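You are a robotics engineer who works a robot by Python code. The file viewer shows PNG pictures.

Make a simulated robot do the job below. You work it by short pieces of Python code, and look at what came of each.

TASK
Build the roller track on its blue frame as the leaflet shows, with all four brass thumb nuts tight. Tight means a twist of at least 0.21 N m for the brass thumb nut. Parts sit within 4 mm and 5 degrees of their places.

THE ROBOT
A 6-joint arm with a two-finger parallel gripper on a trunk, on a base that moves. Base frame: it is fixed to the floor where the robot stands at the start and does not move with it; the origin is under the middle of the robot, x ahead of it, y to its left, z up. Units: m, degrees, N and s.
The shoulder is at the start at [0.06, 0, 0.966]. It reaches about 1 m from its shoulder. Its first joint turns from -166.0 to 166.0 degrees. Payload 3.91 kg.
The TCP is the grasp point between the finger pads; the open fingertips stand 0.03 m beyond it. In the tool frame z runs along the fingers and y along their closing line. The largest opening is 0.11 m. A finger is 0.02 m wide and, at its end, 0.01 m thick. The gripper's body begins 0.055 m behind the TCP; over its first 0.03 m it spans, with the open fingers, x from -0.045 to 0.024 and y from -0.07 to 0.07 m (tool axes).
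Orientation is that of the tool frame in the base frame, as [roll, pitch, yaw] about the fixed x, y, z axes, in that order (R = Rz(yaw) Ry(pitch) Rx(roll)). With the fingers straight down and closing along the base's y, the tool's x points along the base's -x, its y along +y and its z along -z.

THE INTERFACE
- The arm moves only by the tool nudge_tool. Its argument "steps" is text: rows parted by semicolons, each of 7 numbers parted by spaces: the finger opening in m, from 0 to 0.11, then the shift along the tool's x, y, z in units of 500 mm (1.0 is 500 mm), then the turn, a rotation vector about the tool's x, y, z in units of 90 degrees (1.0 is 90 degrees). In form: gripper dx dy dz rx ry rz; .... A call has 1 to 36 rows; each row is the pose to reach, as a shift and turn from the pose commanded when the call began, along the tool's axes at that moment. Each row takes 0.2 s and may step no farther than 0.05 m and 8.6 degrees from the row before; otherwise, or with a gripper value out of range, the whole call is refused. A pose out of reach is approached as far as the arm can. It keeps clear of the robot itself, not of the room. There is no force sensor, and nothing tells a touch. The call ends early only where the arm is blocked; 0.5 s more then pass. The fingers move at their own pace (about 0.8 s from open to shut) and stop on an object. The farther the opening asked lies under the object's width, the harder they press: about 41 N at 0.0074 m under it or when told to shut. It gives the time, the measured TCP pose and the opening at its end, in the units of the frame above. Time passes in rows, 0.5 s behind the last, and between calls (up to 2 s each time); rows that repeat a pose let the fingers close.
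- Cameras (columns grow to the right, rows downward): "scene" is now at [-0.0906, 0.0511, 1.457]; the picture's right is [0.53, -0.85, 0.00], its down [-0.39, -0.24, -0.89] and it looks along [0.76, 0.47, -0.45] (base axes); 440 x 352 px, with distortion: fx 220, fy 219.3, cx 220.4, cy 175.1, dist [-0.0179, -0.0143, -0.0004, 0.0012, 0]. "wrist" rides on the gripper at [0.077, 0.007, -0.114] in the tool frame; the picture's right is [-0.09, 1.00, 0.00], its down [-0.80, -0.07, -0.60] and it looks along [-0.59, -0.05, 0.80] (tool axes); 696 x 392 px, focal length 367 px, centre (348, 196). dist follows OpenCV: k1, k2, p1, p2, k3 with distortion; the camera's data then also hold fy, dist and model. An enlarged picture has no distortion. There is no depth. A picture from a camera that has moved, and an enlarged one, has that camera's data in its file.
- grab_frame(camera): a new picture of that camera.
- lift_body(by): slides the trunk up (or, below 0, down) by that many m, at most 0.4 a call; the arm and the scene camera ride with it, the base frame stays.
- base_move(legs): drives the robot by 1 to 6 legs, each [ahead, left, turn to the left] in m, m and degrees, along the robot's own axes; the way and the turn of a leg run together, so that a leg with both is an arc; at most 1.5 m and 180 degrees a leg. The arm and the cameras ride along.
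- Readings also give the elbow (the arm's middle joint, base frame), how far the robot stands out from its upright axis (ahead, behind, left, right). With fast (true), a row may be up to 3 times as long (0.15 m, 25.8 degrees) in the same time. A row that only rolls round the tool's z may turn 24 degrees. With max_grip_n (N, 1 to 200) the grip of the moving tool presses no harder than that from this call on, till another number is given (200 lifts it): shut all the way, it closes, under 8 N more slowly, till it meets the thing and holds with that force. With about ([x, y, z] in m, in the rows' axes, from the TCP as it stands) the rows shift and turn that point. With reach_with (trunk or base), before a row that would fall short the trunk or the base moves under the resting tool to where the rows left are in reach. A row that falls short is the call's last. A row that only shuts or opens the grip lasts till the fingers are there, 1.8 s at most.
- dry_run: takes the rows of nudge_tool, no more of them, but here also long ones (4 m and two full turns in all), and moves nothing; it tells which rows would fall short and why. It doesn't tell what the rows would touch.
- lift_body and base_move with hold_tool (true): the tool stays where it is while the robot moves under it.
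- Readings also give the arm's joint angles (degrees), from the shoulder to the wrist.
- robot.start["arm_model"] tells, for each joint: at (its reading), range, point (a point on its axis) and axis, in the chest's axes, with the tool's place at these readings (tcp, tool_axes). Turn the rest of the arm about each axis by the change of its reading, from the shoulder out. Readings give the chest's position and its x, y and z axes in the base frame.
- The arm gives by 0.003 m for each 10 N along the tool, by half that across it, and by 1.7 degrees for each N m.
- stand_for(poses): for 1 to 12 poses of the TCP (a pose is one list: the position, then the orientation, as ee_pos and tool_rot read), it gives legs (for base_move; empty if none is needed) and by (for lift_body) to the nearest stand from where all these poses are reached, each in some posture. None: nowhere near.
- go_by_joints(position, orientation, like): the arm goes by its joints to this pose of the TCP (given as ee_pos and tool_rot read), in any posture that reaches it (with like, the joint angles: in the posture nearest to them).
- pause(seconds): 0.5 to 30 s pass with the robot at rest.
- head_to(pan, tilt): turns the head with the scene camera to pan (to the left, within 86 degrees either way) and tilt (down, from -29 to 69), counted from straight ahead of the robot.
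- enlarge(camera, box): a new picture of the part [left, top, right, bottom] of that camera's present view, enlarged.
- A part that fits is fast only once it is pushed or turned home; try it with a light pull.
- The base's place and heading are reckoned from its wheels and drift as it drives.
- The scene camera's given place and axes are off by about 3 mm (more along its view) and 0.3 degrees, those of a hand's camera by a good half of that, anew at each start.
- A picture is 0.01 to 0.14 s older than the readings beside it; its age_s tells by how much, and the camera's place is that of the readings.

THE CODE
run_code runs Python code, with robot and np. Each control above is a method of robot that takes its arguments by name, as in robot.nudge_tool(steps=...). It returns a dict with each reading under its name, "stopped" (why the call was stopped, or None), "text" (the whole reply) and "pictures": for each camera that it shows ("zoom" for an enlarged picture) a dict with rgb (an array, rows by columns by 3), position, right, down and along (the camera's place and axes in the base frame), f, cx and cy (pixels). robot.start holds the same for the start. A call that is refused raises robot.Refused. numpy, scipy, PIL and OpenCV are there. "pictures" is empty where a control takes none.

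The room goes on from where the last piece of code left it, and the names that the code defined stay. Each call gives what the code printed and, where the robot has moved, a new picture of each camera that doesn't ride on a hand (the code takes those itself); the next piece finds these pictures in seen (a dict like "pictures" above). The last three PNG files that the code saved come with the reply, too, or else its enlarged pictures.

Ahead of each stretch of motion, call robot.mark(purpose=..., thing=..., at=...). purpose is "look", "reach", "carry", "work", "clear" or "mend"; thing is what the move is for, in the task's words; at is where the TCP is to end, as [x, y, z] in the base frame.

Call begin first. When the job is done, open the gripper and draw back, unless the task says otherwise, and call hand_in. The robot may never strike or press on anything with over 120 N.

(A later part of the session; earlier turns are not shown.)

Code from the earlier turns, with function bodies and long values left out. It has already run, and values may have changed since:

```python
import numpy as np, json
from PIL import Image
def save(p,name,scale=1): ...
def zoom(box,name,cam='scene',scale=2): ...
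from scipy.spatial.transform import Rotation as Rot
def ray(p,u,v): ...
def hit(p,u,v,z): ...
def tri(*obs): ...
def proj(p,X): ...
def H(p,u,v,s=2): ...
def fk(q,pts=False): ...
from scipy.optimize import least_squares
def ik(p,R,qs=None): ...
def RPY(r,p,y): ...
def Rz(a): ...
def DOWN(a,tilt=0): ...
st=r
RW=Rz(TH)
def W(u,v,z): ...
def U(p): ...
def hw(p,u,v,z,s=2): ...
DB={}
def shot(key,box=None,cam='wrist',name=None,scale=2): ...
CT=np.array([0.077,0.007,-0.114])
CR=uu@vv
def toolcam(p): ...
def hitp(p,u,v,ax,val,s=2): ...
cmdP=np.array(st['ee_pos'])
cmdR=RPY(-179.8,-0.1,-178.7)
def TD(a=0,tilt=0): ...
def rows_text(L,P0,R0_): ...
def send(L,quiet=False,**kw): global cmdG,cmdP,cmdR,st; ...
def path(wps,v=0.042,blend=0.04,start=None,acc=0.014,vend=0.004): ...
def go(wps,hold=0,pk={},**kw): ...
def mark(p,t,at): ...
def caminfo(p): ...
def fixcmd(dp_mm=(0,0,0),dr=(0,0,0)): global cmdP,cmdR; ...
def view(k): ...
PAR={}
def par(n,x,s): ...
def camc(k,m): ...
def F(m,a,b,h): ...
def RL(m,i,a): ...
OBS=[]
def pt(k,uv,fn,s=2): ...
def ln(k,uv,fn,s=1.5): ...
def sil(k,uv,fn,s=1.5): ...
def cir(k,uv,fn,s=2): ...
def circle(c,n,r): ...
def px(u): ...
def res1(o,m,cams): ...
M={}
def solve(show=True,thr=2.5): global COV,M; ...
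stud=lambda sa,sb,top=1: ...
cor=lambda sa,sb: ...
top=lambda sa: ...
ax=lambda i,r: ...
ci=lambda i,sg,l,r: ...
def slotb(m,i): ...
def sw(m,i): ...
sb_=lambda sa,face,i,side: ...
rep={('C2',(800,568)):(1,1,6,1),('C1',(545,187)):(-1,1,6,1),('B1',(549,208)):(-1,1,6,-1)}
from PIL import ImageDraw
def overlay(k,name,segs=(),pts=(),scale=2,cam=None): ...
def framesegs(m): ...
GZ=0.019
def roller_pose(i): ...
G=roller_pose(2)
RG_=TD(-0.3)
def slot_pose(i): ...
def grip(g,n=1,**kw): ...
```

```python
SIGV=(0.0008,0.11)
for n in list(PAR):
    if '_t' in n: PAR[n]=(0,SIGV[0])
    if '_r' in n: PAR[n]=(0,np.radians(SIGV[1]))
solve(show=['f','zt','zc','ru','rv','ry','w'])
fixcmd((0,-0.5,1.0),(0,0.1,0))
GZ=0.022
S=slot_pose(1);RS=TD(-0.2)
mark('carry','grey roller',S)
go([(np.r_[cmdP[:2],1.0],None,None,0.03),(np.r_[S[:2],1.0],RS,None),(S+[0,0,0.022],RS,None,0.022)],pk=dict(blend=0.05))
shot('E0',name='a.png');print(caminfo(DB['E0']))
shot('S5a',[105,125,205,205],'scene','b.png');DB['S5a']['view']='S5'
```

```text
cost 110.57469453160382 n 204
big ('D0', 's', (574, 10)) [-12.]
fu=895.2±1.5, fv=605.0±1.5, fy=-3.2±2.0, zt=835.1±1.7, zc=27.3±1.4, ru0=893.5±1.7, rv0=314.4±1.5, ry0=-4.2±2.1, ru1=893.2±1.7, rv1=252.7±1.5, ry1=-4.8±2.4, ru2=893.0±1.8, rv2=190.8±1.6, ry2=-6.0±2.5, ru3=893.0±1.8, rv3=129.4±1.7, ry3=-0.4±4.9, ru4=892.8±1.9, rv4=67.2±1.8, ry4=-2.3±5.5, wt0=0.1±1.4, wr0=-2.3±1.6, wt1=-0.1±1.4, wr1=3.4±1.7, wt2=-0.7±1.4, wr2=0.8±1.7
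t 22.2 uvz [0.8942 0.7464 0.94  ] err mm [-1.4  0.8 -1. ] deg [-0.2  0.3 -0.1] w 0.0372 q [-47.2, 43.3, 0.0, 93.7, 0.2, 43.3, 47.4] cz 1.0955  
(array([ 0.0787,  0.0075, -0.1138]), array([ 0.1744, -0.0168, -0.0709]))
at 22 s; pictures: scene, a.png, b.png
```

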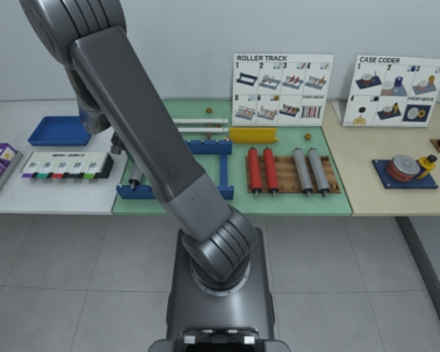

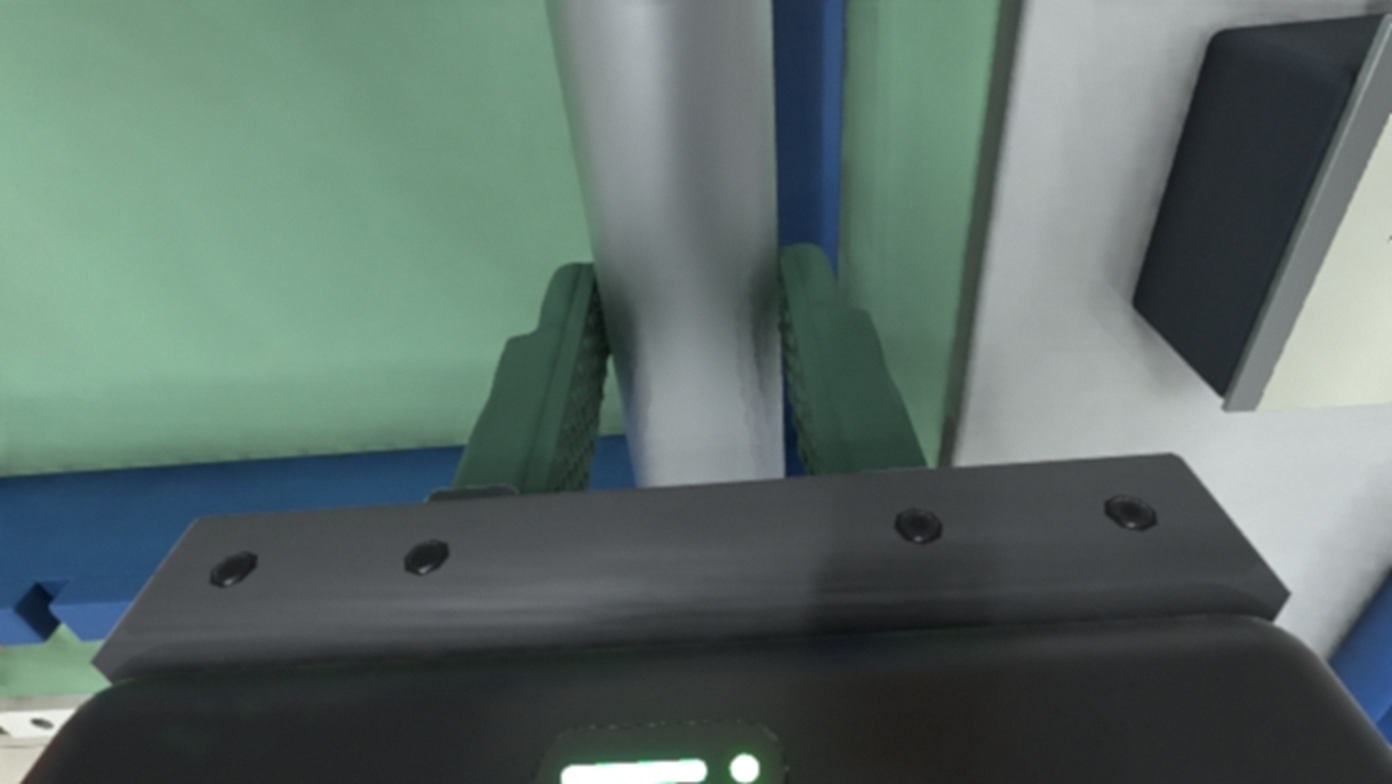

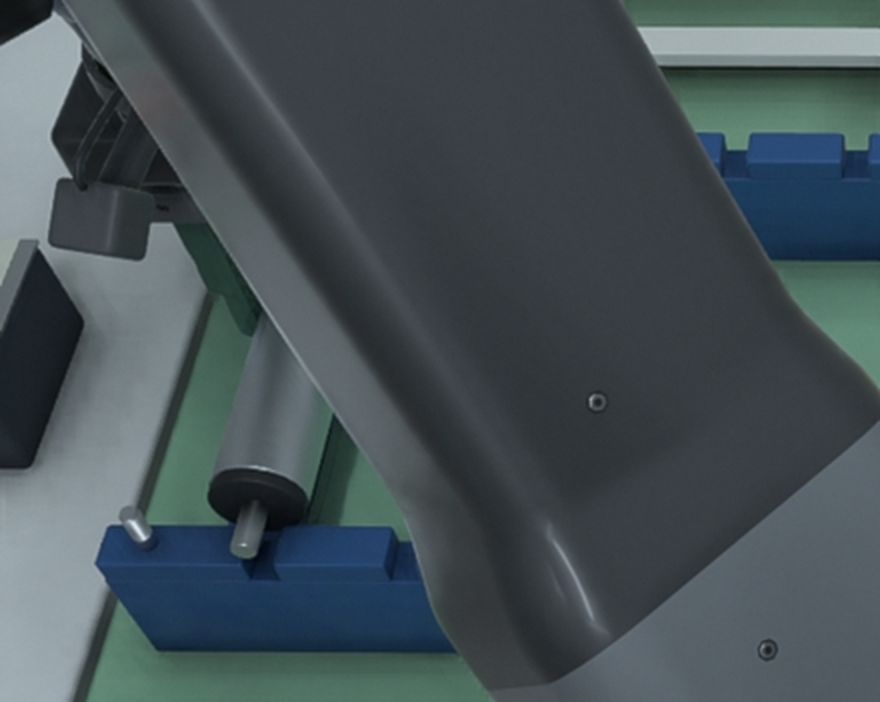

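```python
p=shot('S5b',[110,170,150,202],'scene','a.png');p['view']='S5'
p=shot('E1',[0,225,180,375],name='b.png')
```

```text
at 22 s; pictures: a.png, b.png
```

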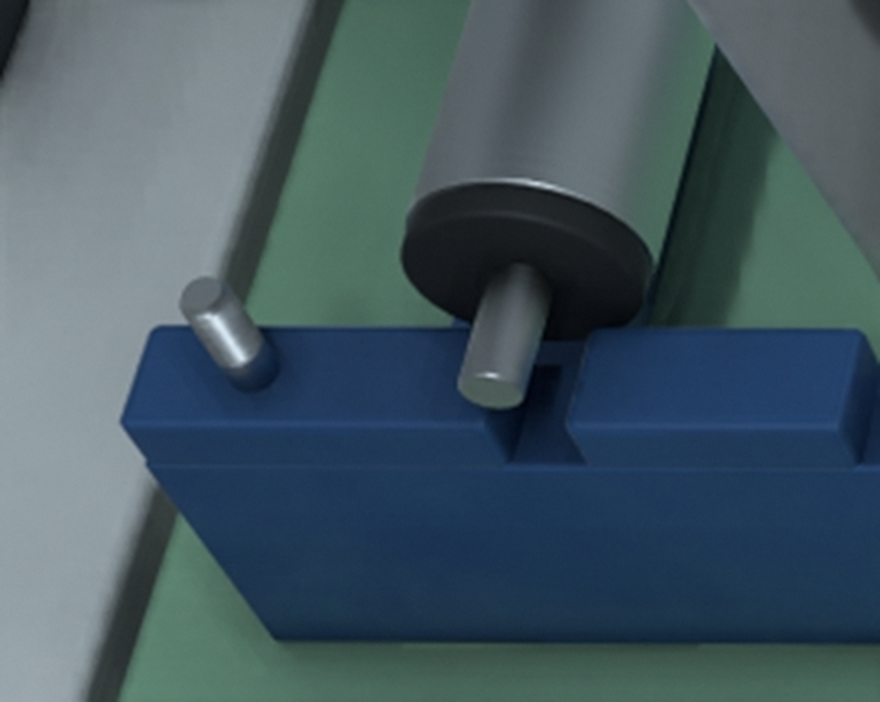

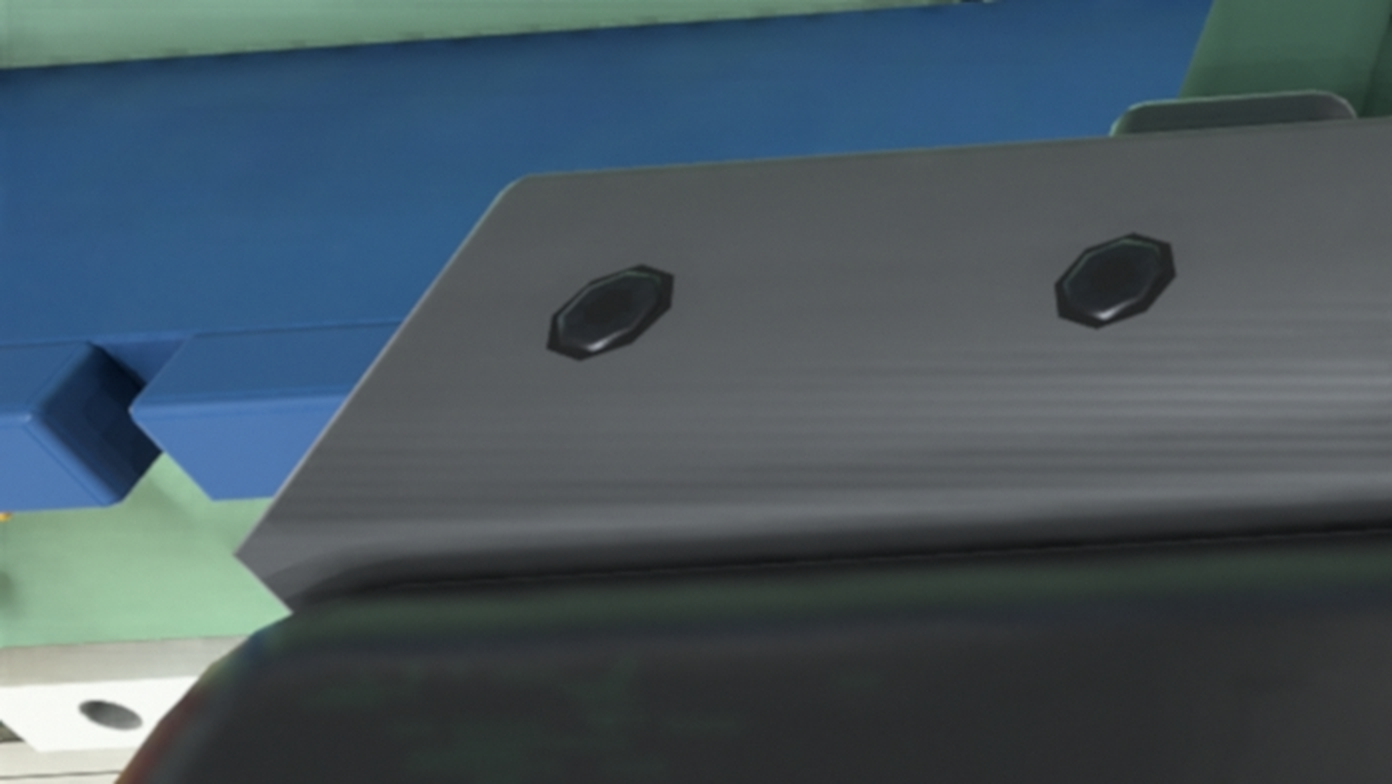

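```python
pt('S5b',(202,296),stud(-1,1),2);pt('S5b',(277,640),cor(-1,1),3);pt('S5b',(549,464),sb_(-1,-1,1,0),3);ln('S5b',(720,328),top(-1),2);ln('S5b',(350,326),top(-1),2)
pt('E1',(143,339),sb_(1,-1,5,0),4);ln('E1',(60,508),top(1),3);ln('E1',(240,499),top(1),3)
bot=lambda sa:(lambda m:(F(m,sa*m['A']-m['T']/2,-.2,0),F(m,sa*m['A']-m['T']/2,.2,0)))
ln('E1',(60,65),bot(1),3);ln('E1',(860,8),bot(1),3)
solve(show=['f','zt','zc','w'])
def toF(P): d=np.array(P)-F(M,0,0,0);return Rz(-np.degrees(M['fy']))@d
c=camc('S5b',M)
for z in (0.916,0.918,0.920):
    X=toF(hit(c,*px((491,391)),z));print(z,'pin tip a,b,h',X,'want',-M['Lp'],slotb(M,1))
# roller axis in the tool frame
def toolcamc(k):
    c=np.array([M[f'wt{j}'] for j in range(3)]);r=np.array([M[f'wr{j}'] for j in range(3)]);R2=CR@Rot.from_rotvec(r).as_matrix()
    q={x:DB[k][x] for x in ('f','cx','cy')};q.update(position=CT+CR@c,right=R2[:,0],down=R2[:,1],along=R2[:,2]);return q
def heldroller(k,uvs):
    c=toolcamc(k)
    def f(x):
        a=np.array([0.1,x[0]+0.1*x[2],x[1]+0.1*x[3]]);b=np.array([-0.1,x[0]-0.1*x[2],x[1]-0.1*x[3]]);o=[]
        for uv in uvs:
            p0,d=ray(c,*px(uv));n=np.cross(d,b-a);n/=np.linalg.norm(n);o.append((abs(n@(a-p0))-M['R'])*1000)
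        return o
    s=least_squares(f,[0,0.022,0,0]);return s.x[:2]*1000,np.degrees(s.x[2:]),s.fun.round(2)
print(heldroller('E0',[(546,5),(588,230),(636,480),(772,5),(778,230),(785,470)]))
c=camc('E0',M);Rc=np.array([c['right'],c['down'],c['along']]).T;tc=toolcamc('E0');Rt=Rc@np.array([tc['right'],tc['down'],tc['along']])
print('tcp by vision',toF(c['position']-Rt@tc['position']),Rot.from_matrix(Rt@(RW.T@TD(np.degrees(M['fy']))).T).as_rotvec(degrees=True),'cmd',toF(U(cmdP)))
```

```text
cost 115.72005397188471 n 218
big ('D0', 's', (574, 10)) [-12.]
fu=894.8±1.5, fv=605.1±1.5, fy=-3.0±1.9, zt=834.9±1.7, zc=27.5±1.3, wt0=0.1±1.4, wr0=-2.1±1.6, wt1=-0.1±1.4, wr1=3.7±1.6, wt2=-0.7±1.4, wr2=0.7±1.7
0.916 pin tip a,b,h [-0.121   0.1416  0.0811] want -0.1184585253615821 0.14053597714153832
0.918 pin tip a,b,h [-0.1223  0.1407  0.0831] want -0.1184585253615821 0.14053597714153832
0.92 pin tip a,b,h [-0.1236  0.1397  0.0851] want -0.1184585253615821 0.14053597714153832
(array([ 0.4458, 23.1103]), array([-0.3475,  0.636 ]), array([-0.05,  0.08, -0.03,  0.02, -0.04,  0.01]))
tcp by vision [-0.0019  0.1417  0.1051] [-0.3571  0.2308 -0.0365] cmd [0.0004 0.1405 0.1061]
at 22 s; pictures: none, as the robot has not moved
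```

```python
T=cmdP+W(0.0025,-0.0008,-0.0208)
mark('carry','grey roller',T)
go([(T+[0,0,0.016],None,None,0.008),(T,None,None,0.006)],pk=dict(blend=0.003))
p=shot('S6b',[110,170,150,202],'scene','a.png');p['view']='S6'
```

```text
t 23.3 uvz [0.8966 0.7439 0.9226] err mm [-1.5 -0.8  2.4] deg [-0.1  0.2 -0.1] w 0.0372 q [-46.9, 45.5, 0.0, 93.8, 0.1, 40.9, 47.0] cz 1.0958
at 23 s; pictures: scene, a.png
```

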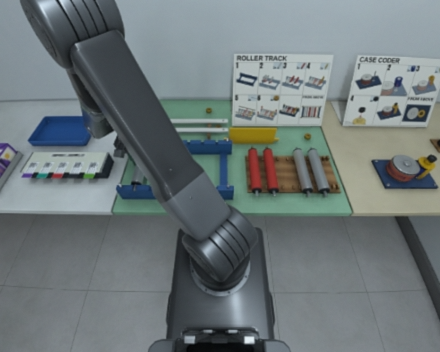

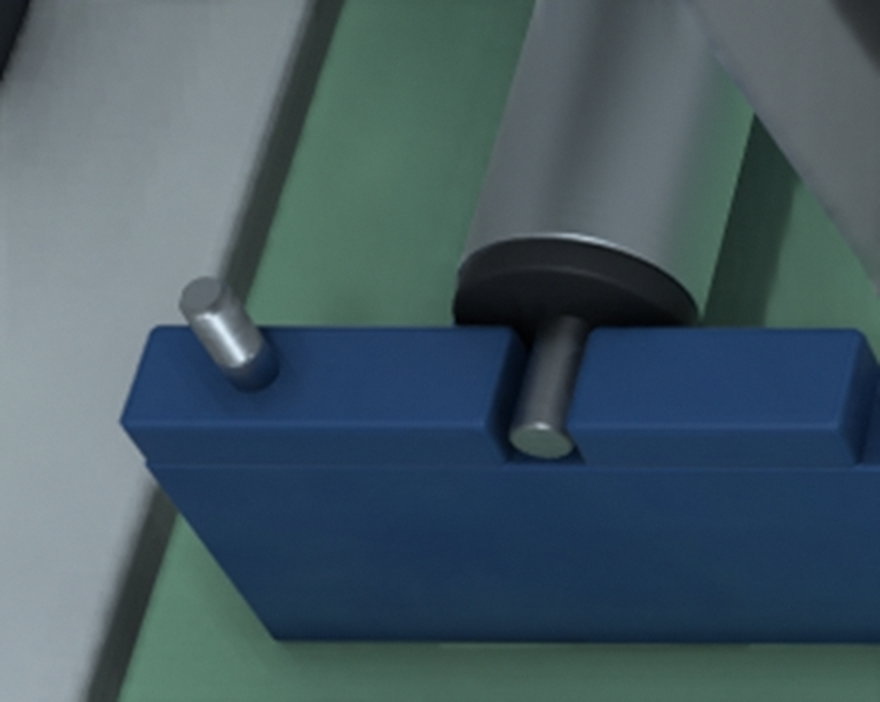

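```python
PL1=U(cmdP).copy()
def to_roller(i,name,op=0.05):
    G=W(M[f'ru{i}']+0.0007,M[f'rv{i}']+0.0003,0.8845)
    mark('clear','roller',np.r_[cmdP[:2],1.0]);grip(0.047,quiet=True)
    mark('reach',name,G)
    go([(np.r_[cmdP[:2],1.0],None,0.047,0.03),(np.r_[G[:2],1.0],TD(-0.25),op),(G,None,op,0.024)],pk=dict(blend=0.045))
to_roller(3,'grey roller')
shot('F0',name='a.png');print(caminfo(DB['F0']))
p=shot('S7a',[110,125,210,205],'scene','b.png');p['view']='S7'
```

```text
t 29.9 uvz [0.893  0.1283 0.8844] err mm [-0.4 -1.5 -0.1] deg [-0.    0.2   0.55] w 0.0499 q [33.2, 50.6, 0.0, 92.2, -0.3, 37.2, -33.3] cz 1.095  
(array([ 0.0761,  0.0074, -0.1147]), array([0.2285, 0.0246, 0.14  ]))
at 30 s; pictures: scene, a.png, b.png
```

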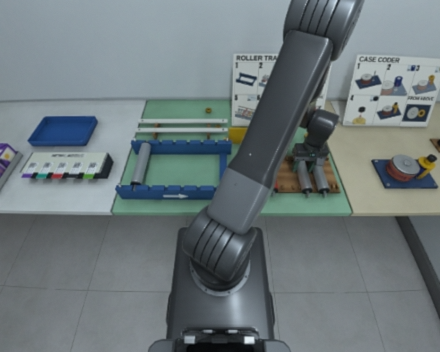

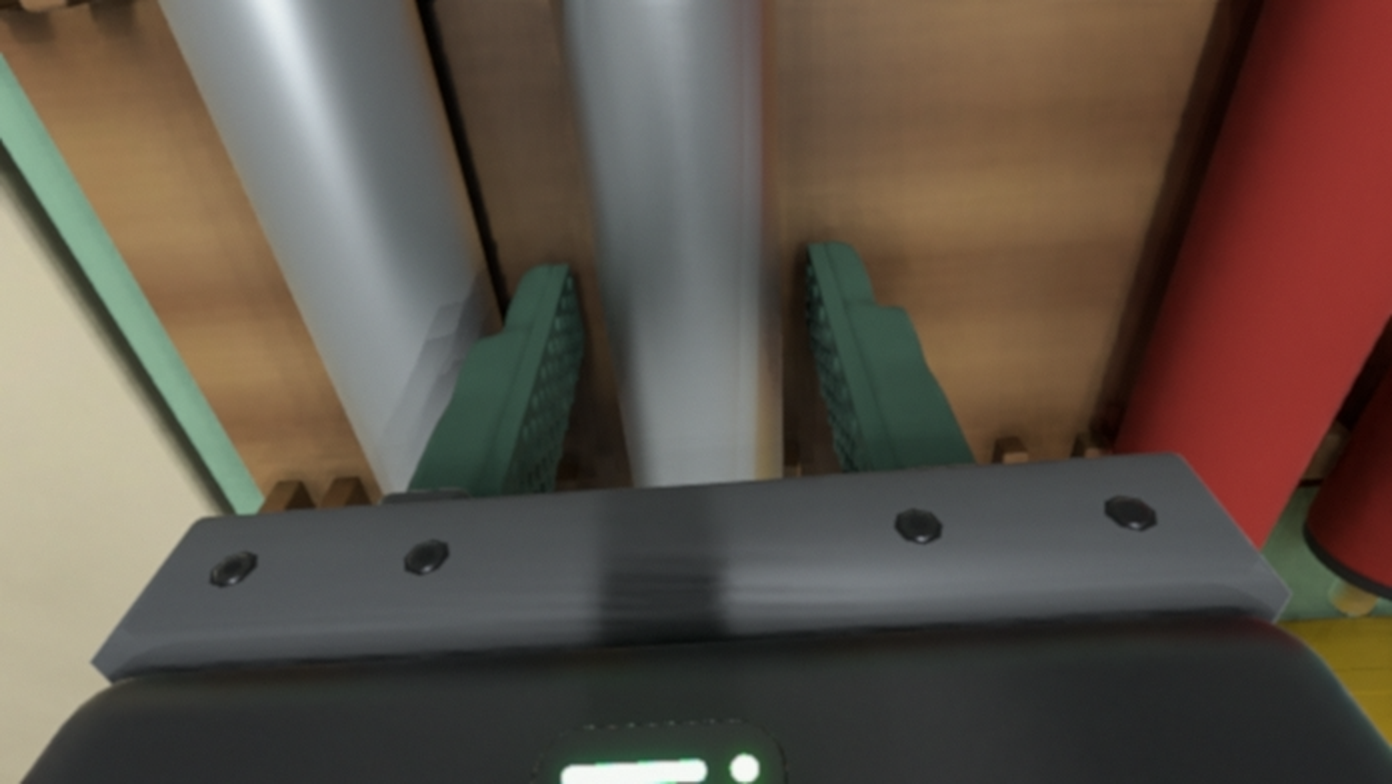

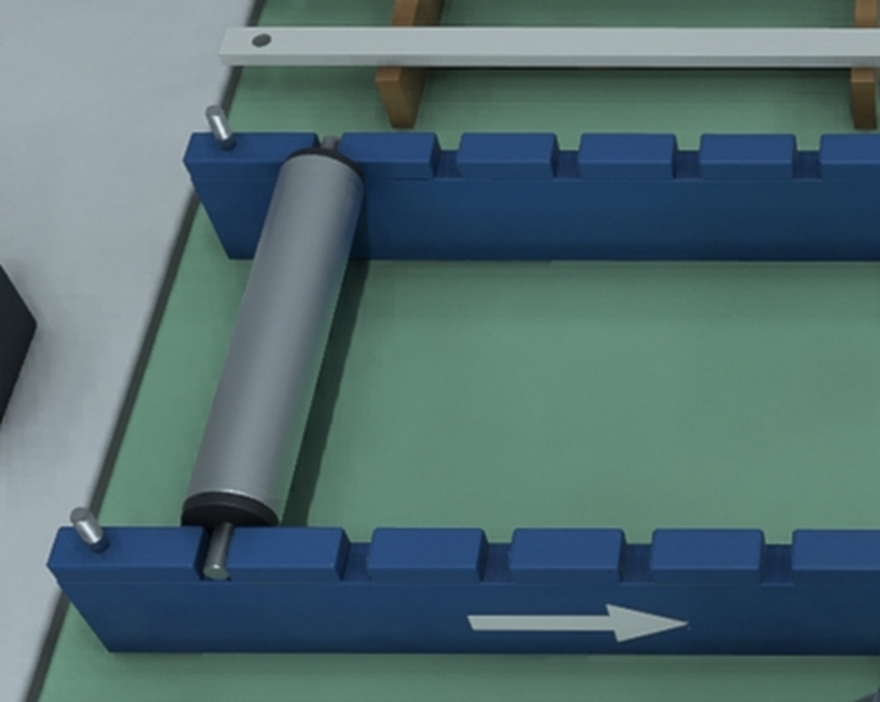

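```python
def place_roller(i,name,du=0,dv=0):
    mark('reach',name,cmdP);grip(0.027)
    d=F(M,0,slotb(M,i),0)-F(M,0,slotb(M,1),0)
    T=RW@(PL1+d+[du,dv,0])
    mark('carry',name,T)
    go([(np.r_[cmdP[:2],1.0],None,None,0.03),(np.r_[T[:2],1.0],TD(-0.2),None),(T+[0,0,0.02],None,None,0.022),(T,None,None,0.006)],pk=dict(blend=0.045))
place_roller(2,'grey roller',du=0.0003,dv=0.0003)
shot('G0',name='a.png');print(caminfo(DB['G0']))
p=shot('S8b',[110,160,170,208],'scene','b.png');p['view']='S8'
```

```text
t 30.7 uvz [0.893  0.1286 0.8844] err mm [-0.4 -1.2 -0.1] deg [ 0.    0.3  -0.05] w 0.037 q [33.2, 50.6, 0.0, 92.1, -0.2, 37.4, -32.9] cz 1.095  
t 36.0 uvz [0.8965 0.6897 0.9213] err mm [-1.8  0.8  1.1] deg [-0.2  0.3 -0.1] w 0.037 q [-41.9, 43.3, 0.0, 99.4, 0.1, 37.6, 42.0] cz 1.096  
(array([ 0.0775,  0.0079, -0.1132]), array([ 0.1893,  0.0771, -0.0351]))
at 36 s; pictures: scene, a.png, b.png
```

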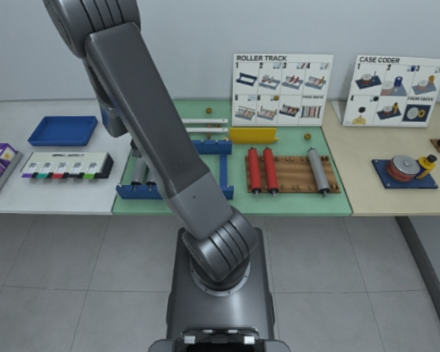

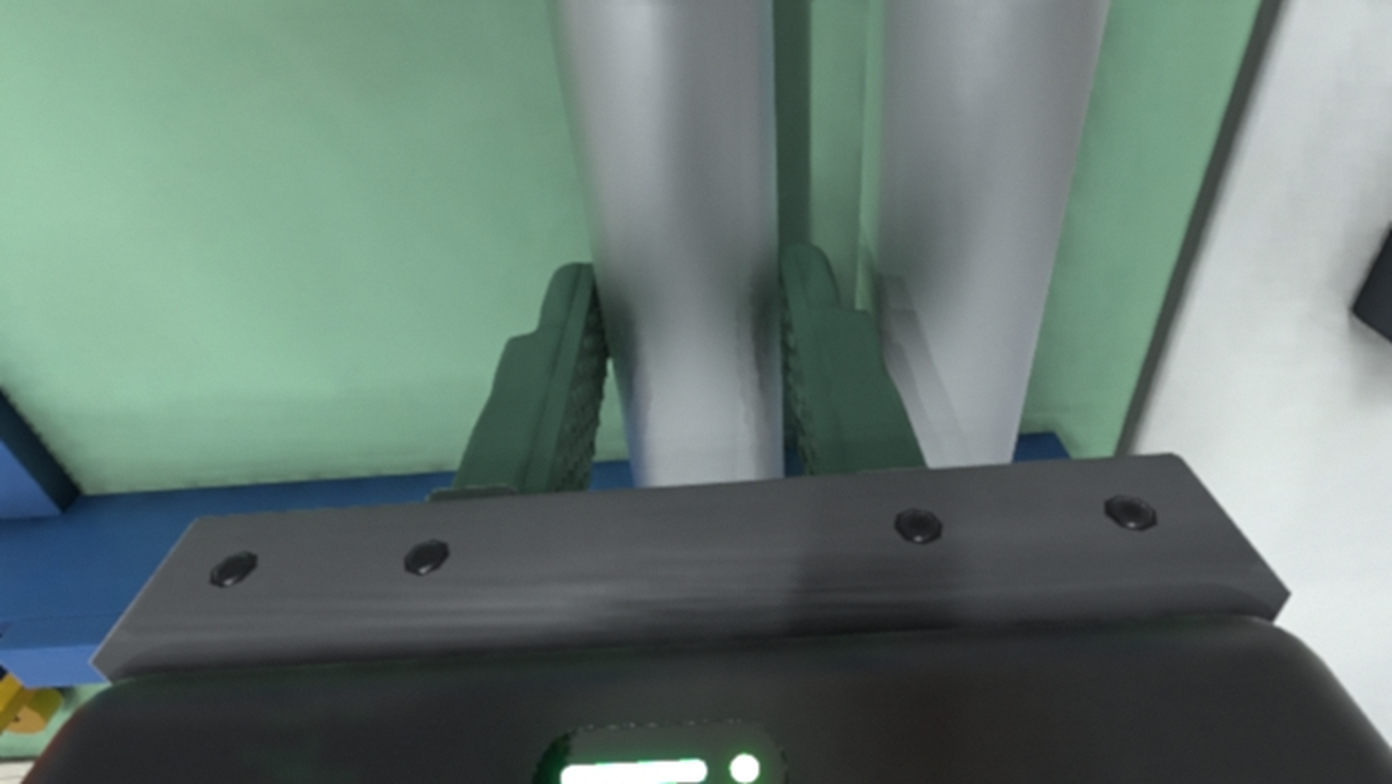

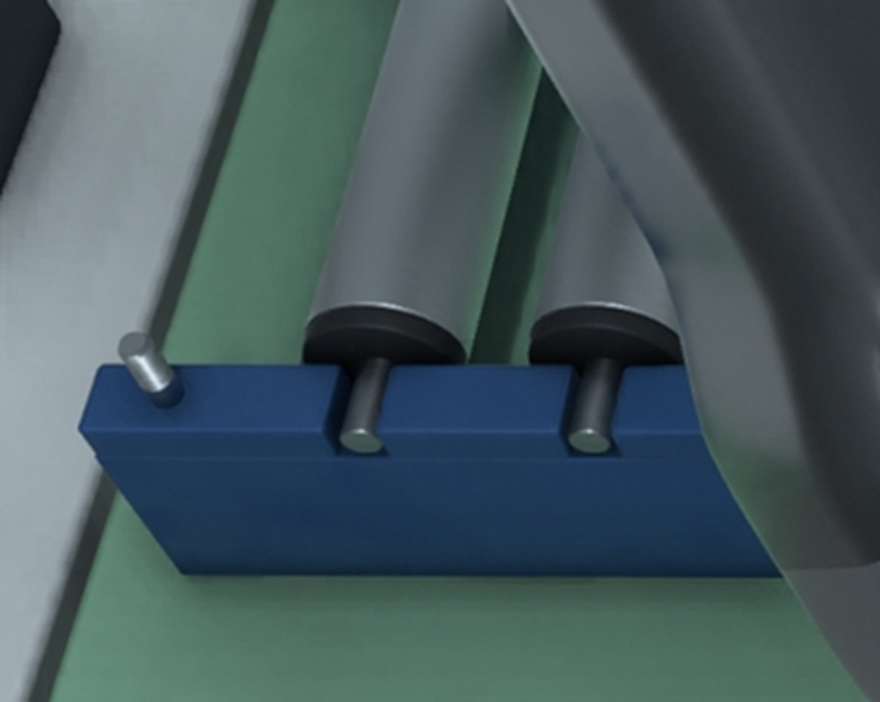

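```python
to_roller(4,'grey roller')
shot('H0',name='a.png');print(caminfo(DB['H0']))
p=shot('S9a',[110,125,240,229],'scene','b.png');p['view']='S9'
```

```text
t 43.2 uvz [0.8935 0.0672 0.8858] err mm [ 0.3 -0.5  1.3] deg [-0.2   0.2   0.55] w 0.0502 q [38.7, 53.6, 0.0, 84.1, -0.6, 42.3, -38.7] cz 1.096  
(array([ 0.0758,  0.0073, -0.1151]), array([0.1181, 0.1576, 0.0574]))
at 43 s; pictures: scene, a.png, b.png
```

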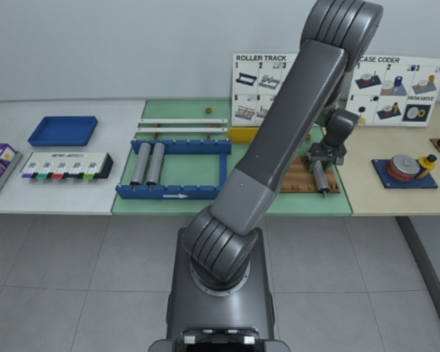

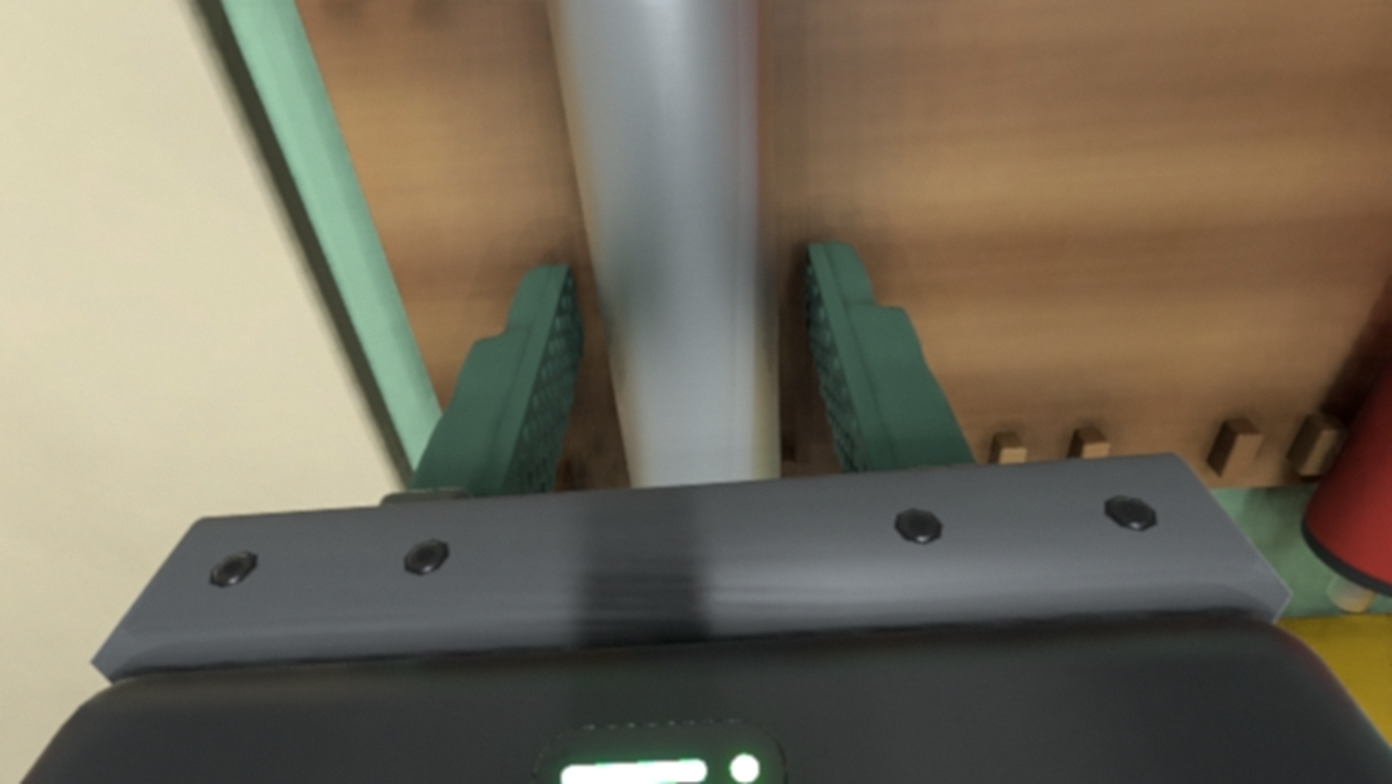

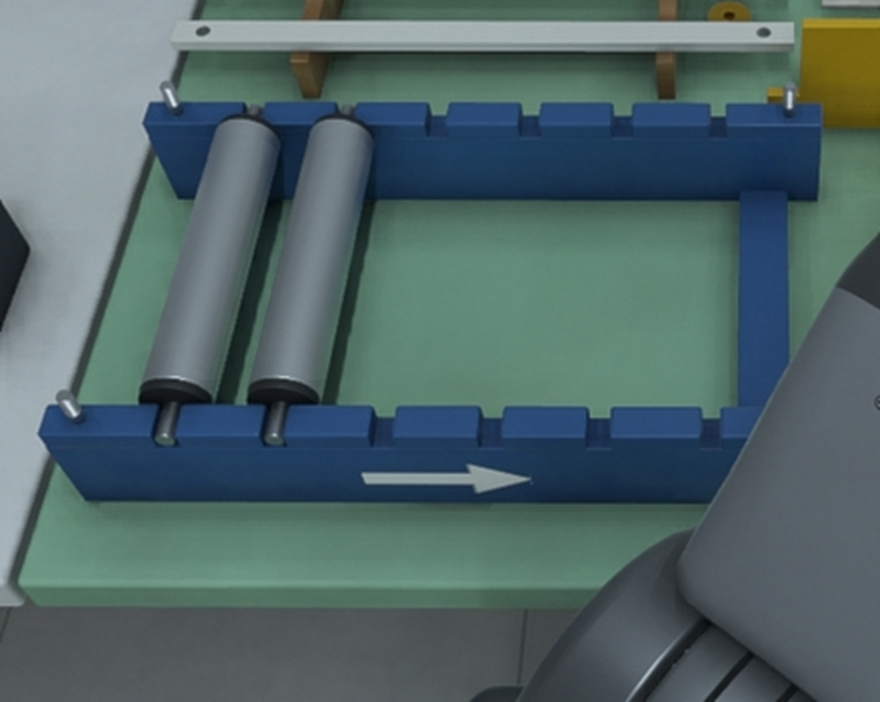

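```python
place_roller(4,'grey roller',du=0.0,dv=0.0003)
shot('I0',name='a.png');print(caminfo(DB['I0']))
```

```text
t 44.2 uvz [0.8939 0.0661 0.8853] err mm [ 0.7 -1.6  0.8] deg [-0.2   0.1   0.15] w 0.0369 q [38.8, 53.6, 0.0, 84.2, -0.2, 42.1, -38.7] cz 1.096  
t 49.3 uvz [0.8959 0.5762 0.9209] err mm [-1.7 -0.3  0.7] deg [-0.3  0.1  0.1] w 0.0369 q [-29.2, 39.7, 0.0, 108.5, -0.2, 31.9, 29.4] cz 1.0956  
(array([ 0.0764,  0.0078, -0.1144]), array([ 0.0551, -0.0302, -0.0711]))
at 49 s; pictures: scene, a.png
```

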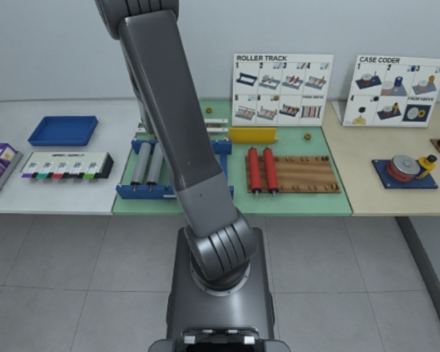

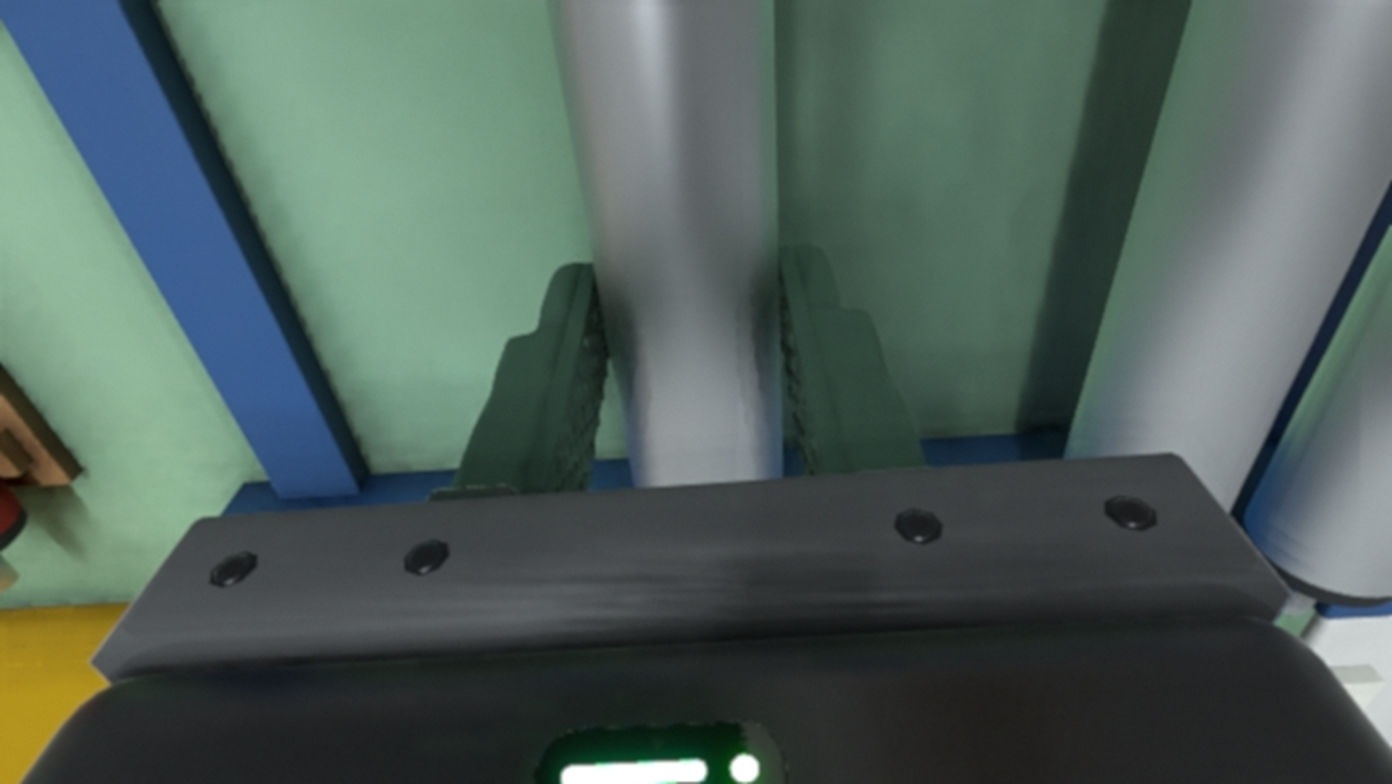

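```python
to_roller(1,'red roller')
shot('J0',name='a.png');print(caminfo(DB['J0']))
p=shot('S10a',[110,125,240,229],'scene','b.png');p['view']='S10'
```

```text
t 55.3 uvz [0.8938 0.2497 0.8848] err mm [ 0.1 -3.3  0.3] deg [-0.2   0.1   0.15] w 0.0498 q [19.1, 46.4, 0.0, 104.6, -0.4, 29.0, -18.8] cz 1.0958  
(array([ 0.0791,  0.0082, -0.1135]), array([-0.0649,  0.0093, -0.05  ]))
at 55 s; pictures: scene, a.png, b.png
```

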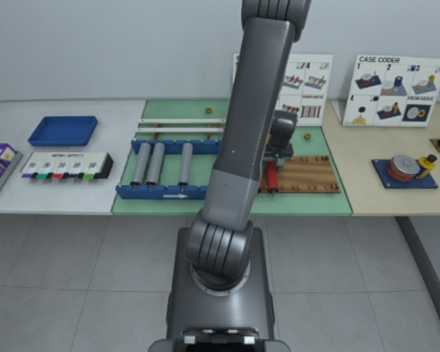

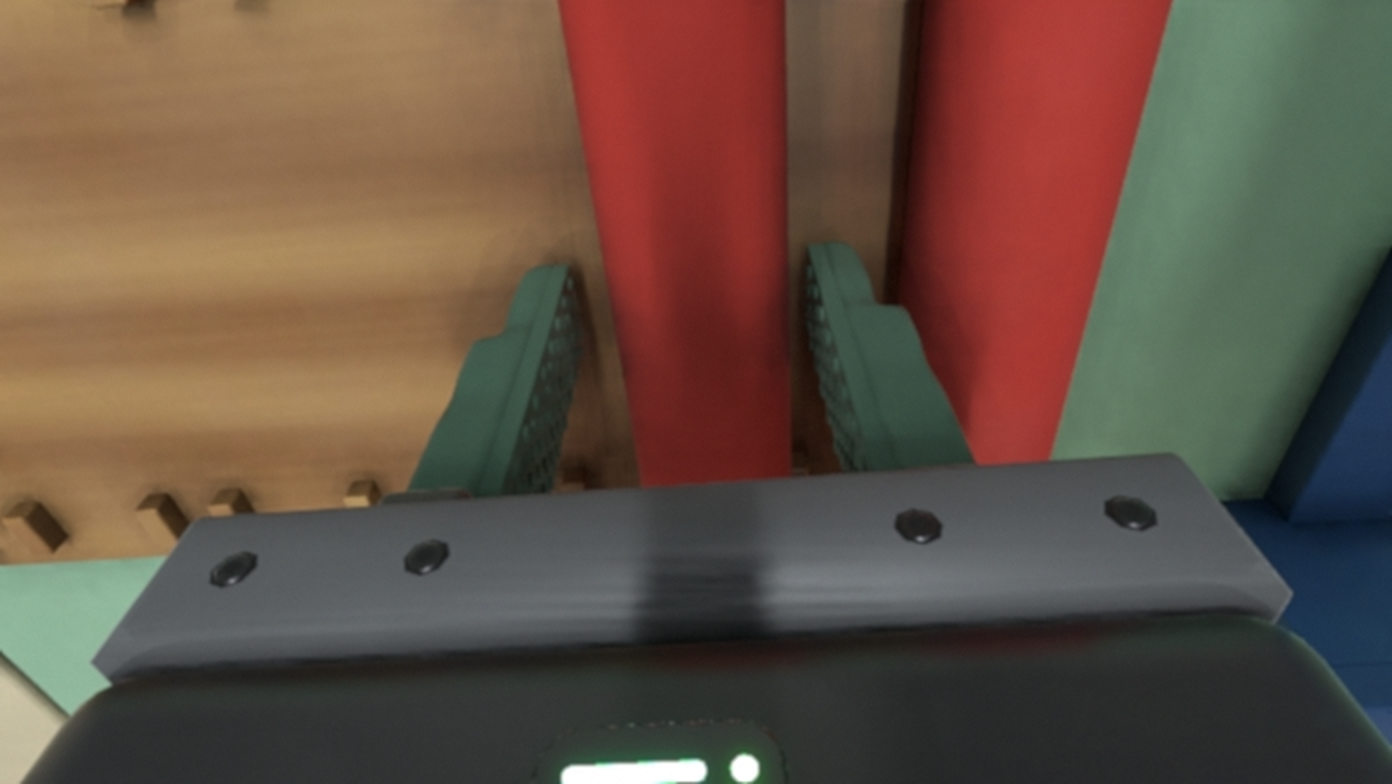

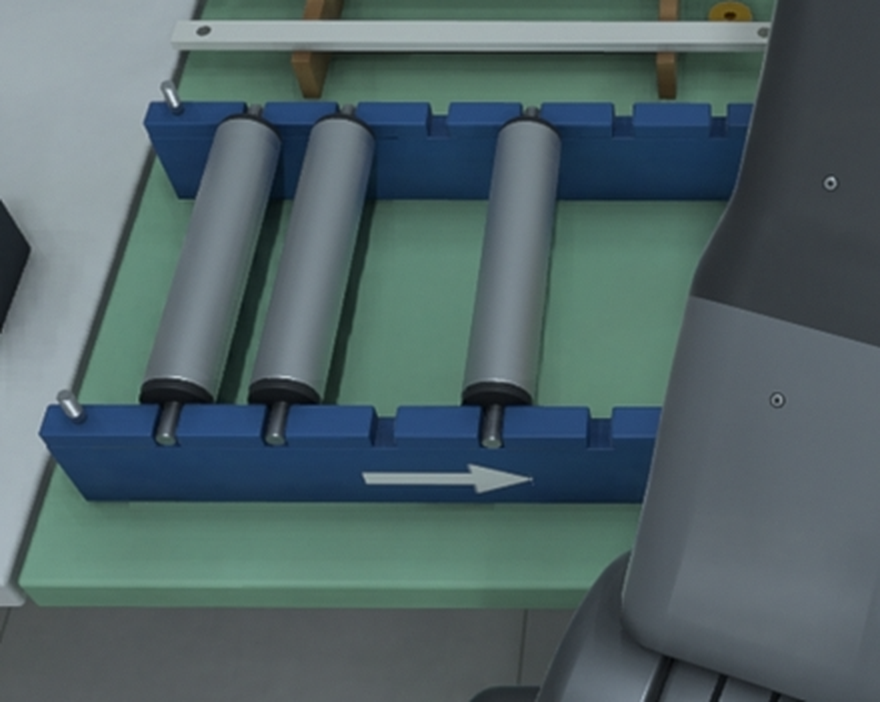

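```python
def place_roller(i,name,du=0,dv=0,gv=0):
    mark('reach',name,cmdP);send([(cmdP+W(0,gv,0),cmdR,0.027)]*(4 if gv else 1))
    d=F(M,0,slotb(M,i),0)-F(M,0,slotb(M,1),0)
    T=RW@(PL1+d+[du,dv,0])
    mark('carry',name,T)
    if st['gripper_width']>0.039: grip(0.027)
    go([(np.r_[cmdP[:2],1.0],None,None,0.03),(np.r_[T[:2],1.0],TD(-0.2),None),(T+[0,0,0.02],None,None,0.022),(T,None,None,0.006)],pk=dict(blend=0.045))
place_roller(3,'red roller',du=0.0005,dv=0.0003,gv=0.0015)
shot('K0',name='a.png');print(caminfo(DB['K0']))
```

```text
t 56.1 uvz [0.8922 0.2523 0.8832] err mm [-1.4 -2.3 -1.3] deg [-0.2   0.2   0.15] w 0.0372 q [18.8, 46.4, 0.0, 104.8, -0.3, 28.9, -18.5] cz 1.0958  
t 60.6 uvz [0.8979 0.6331 0.9193] err mm [-0.3  0.4 -0.9] deg [-0.2  1.6  0.1] w 0.0371 q [-35.6, 41.7, 0.0, 103.5, 1.2, 36.1, 34.6] cz 1.0966  
(array([ 0.0788,  0.0071, -0.1147]), array([ 0.1414, -0.0971, -0.0801]))
at 61 s; pictures: scene, a.png
```

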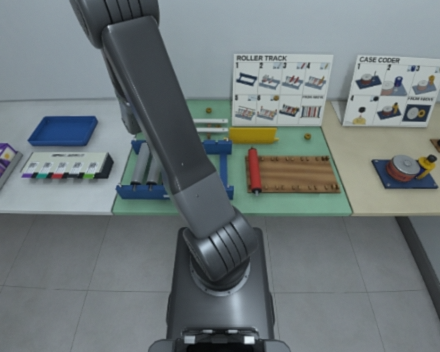

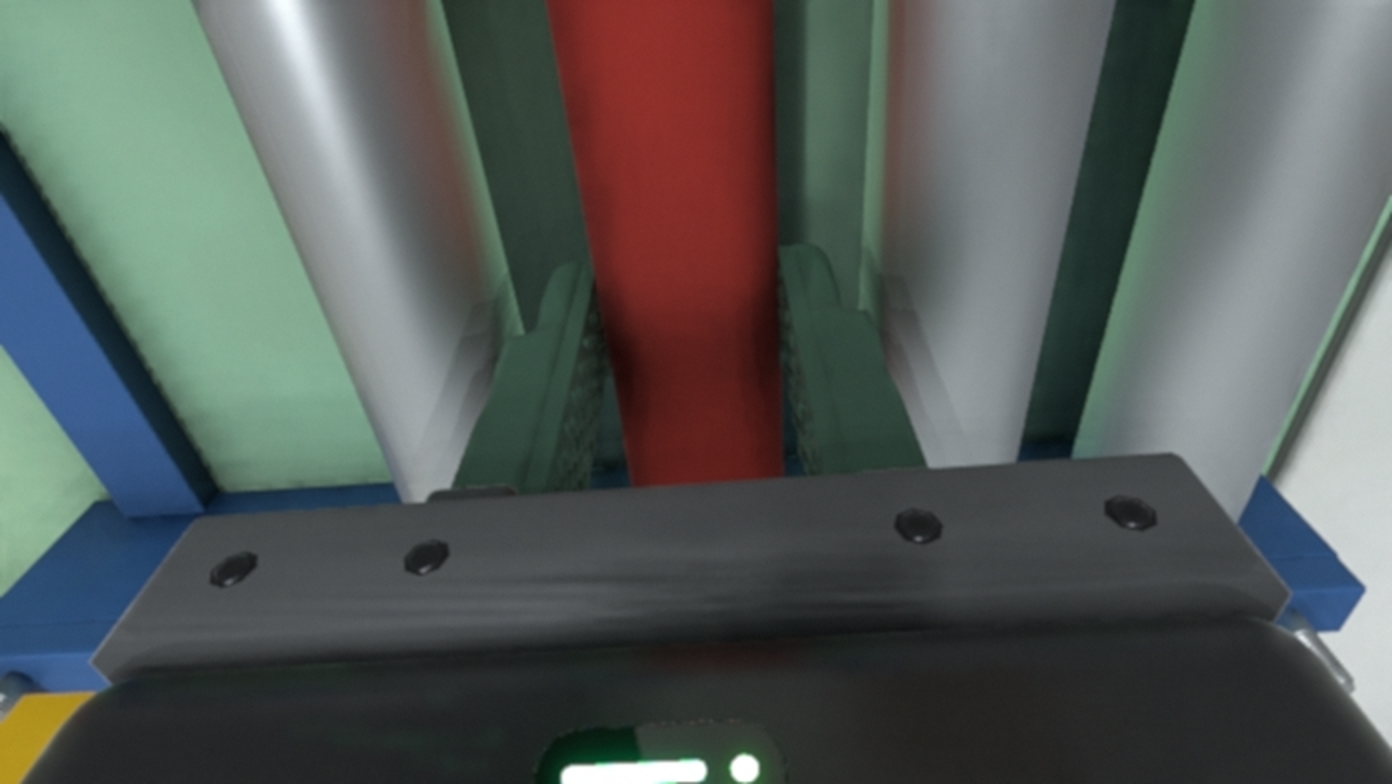

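```python
p=shot('S11b',[130,160,180,200],'scene','b.png');p['view']='S11'
def edges_row(p,v,u0,u1,ch):
    im=p['rgb'].astype(float);s=ch(im[v-1:v+2].mean(0));g=np.abs(np.convolve(s,[1,1,0,-1,-1],'same'));i=u0+np.argmax(g[u0:u1]);w=g[i-2:i+3];return float((w*np.arange(i-2,i+3)).sum()/w.sum())
redc=lambda x:x[:,0]-x[:,1]
uv=[]
for v in (3,30,60,90,115,200,220,236):
    for a,b in ((265,325),(380,400)): uv.append((2*edges_row(DB['K0'],v,a,b,redc)+0.5,2*v+0.5))
print(np.round(uv,1).tolist());print(heldroller('K0',uv))
```

```text
[[546.4, 6.5], [772.7, 6.5], [556.2, 60.5], [772.8, 60.5], [566.6, 120.5], [774.3, 120.5], [576.7, 180.5], [776.5, 180.5], [586.2, 230.5], [776.7, 230.5], [616.6, 400.5], [782.1, 400.5], [622.7, 440.5], [782.1, 440.5], [628.5, 472.5], [782.9, 472.5]]
(array([ 0.0335, 21.2087]), array([0.0997, 2.7095]), array([ 0.02,  0.12, -0.04, -0.08,  0.  , -0.06,  0.09,  0.07, -0.04,
       -0.12, -0.15,  0.16,  0.08, -0.04,  0.04, -0.05]))
at 61 s; pictures: b.png
```

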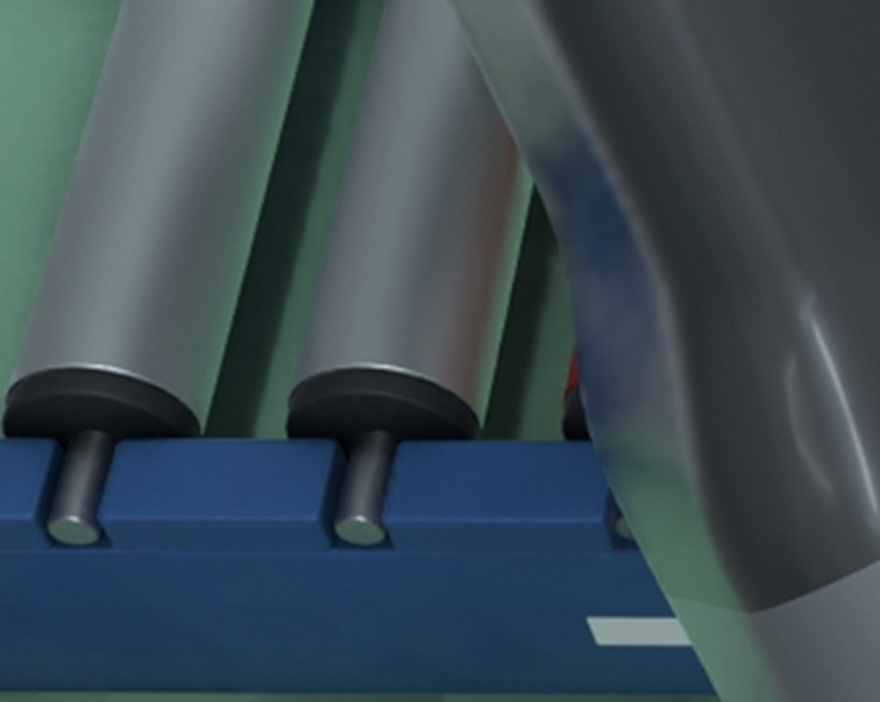

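```python
M['rv0']+=0.0015
to_roller(0,'red roller')
M['rv0']-=0.0015
shot('L0',name='a.png');print(caminfo(DB['L0']))
p=shot('S12a',[110,125,240,229],'scene','b.png');p['view']='S12'
```

```text
t 66.5 uvz [0.8921 0.3146 0.886 ] err mm [-1.8 -1.7  1.5] deg [-0.2   0.    0.25] w 0.0499 q [9.9, 44.8, 0.0, 109.3, -0.5, 25.8, -9.5] cz 1.0955  
(array([ 0.0776,  0.009 , -0.1132]), array([0.1562, 0.0336, 0.0165]))
at 67 s; pictures: scene, a.png, b.png
```

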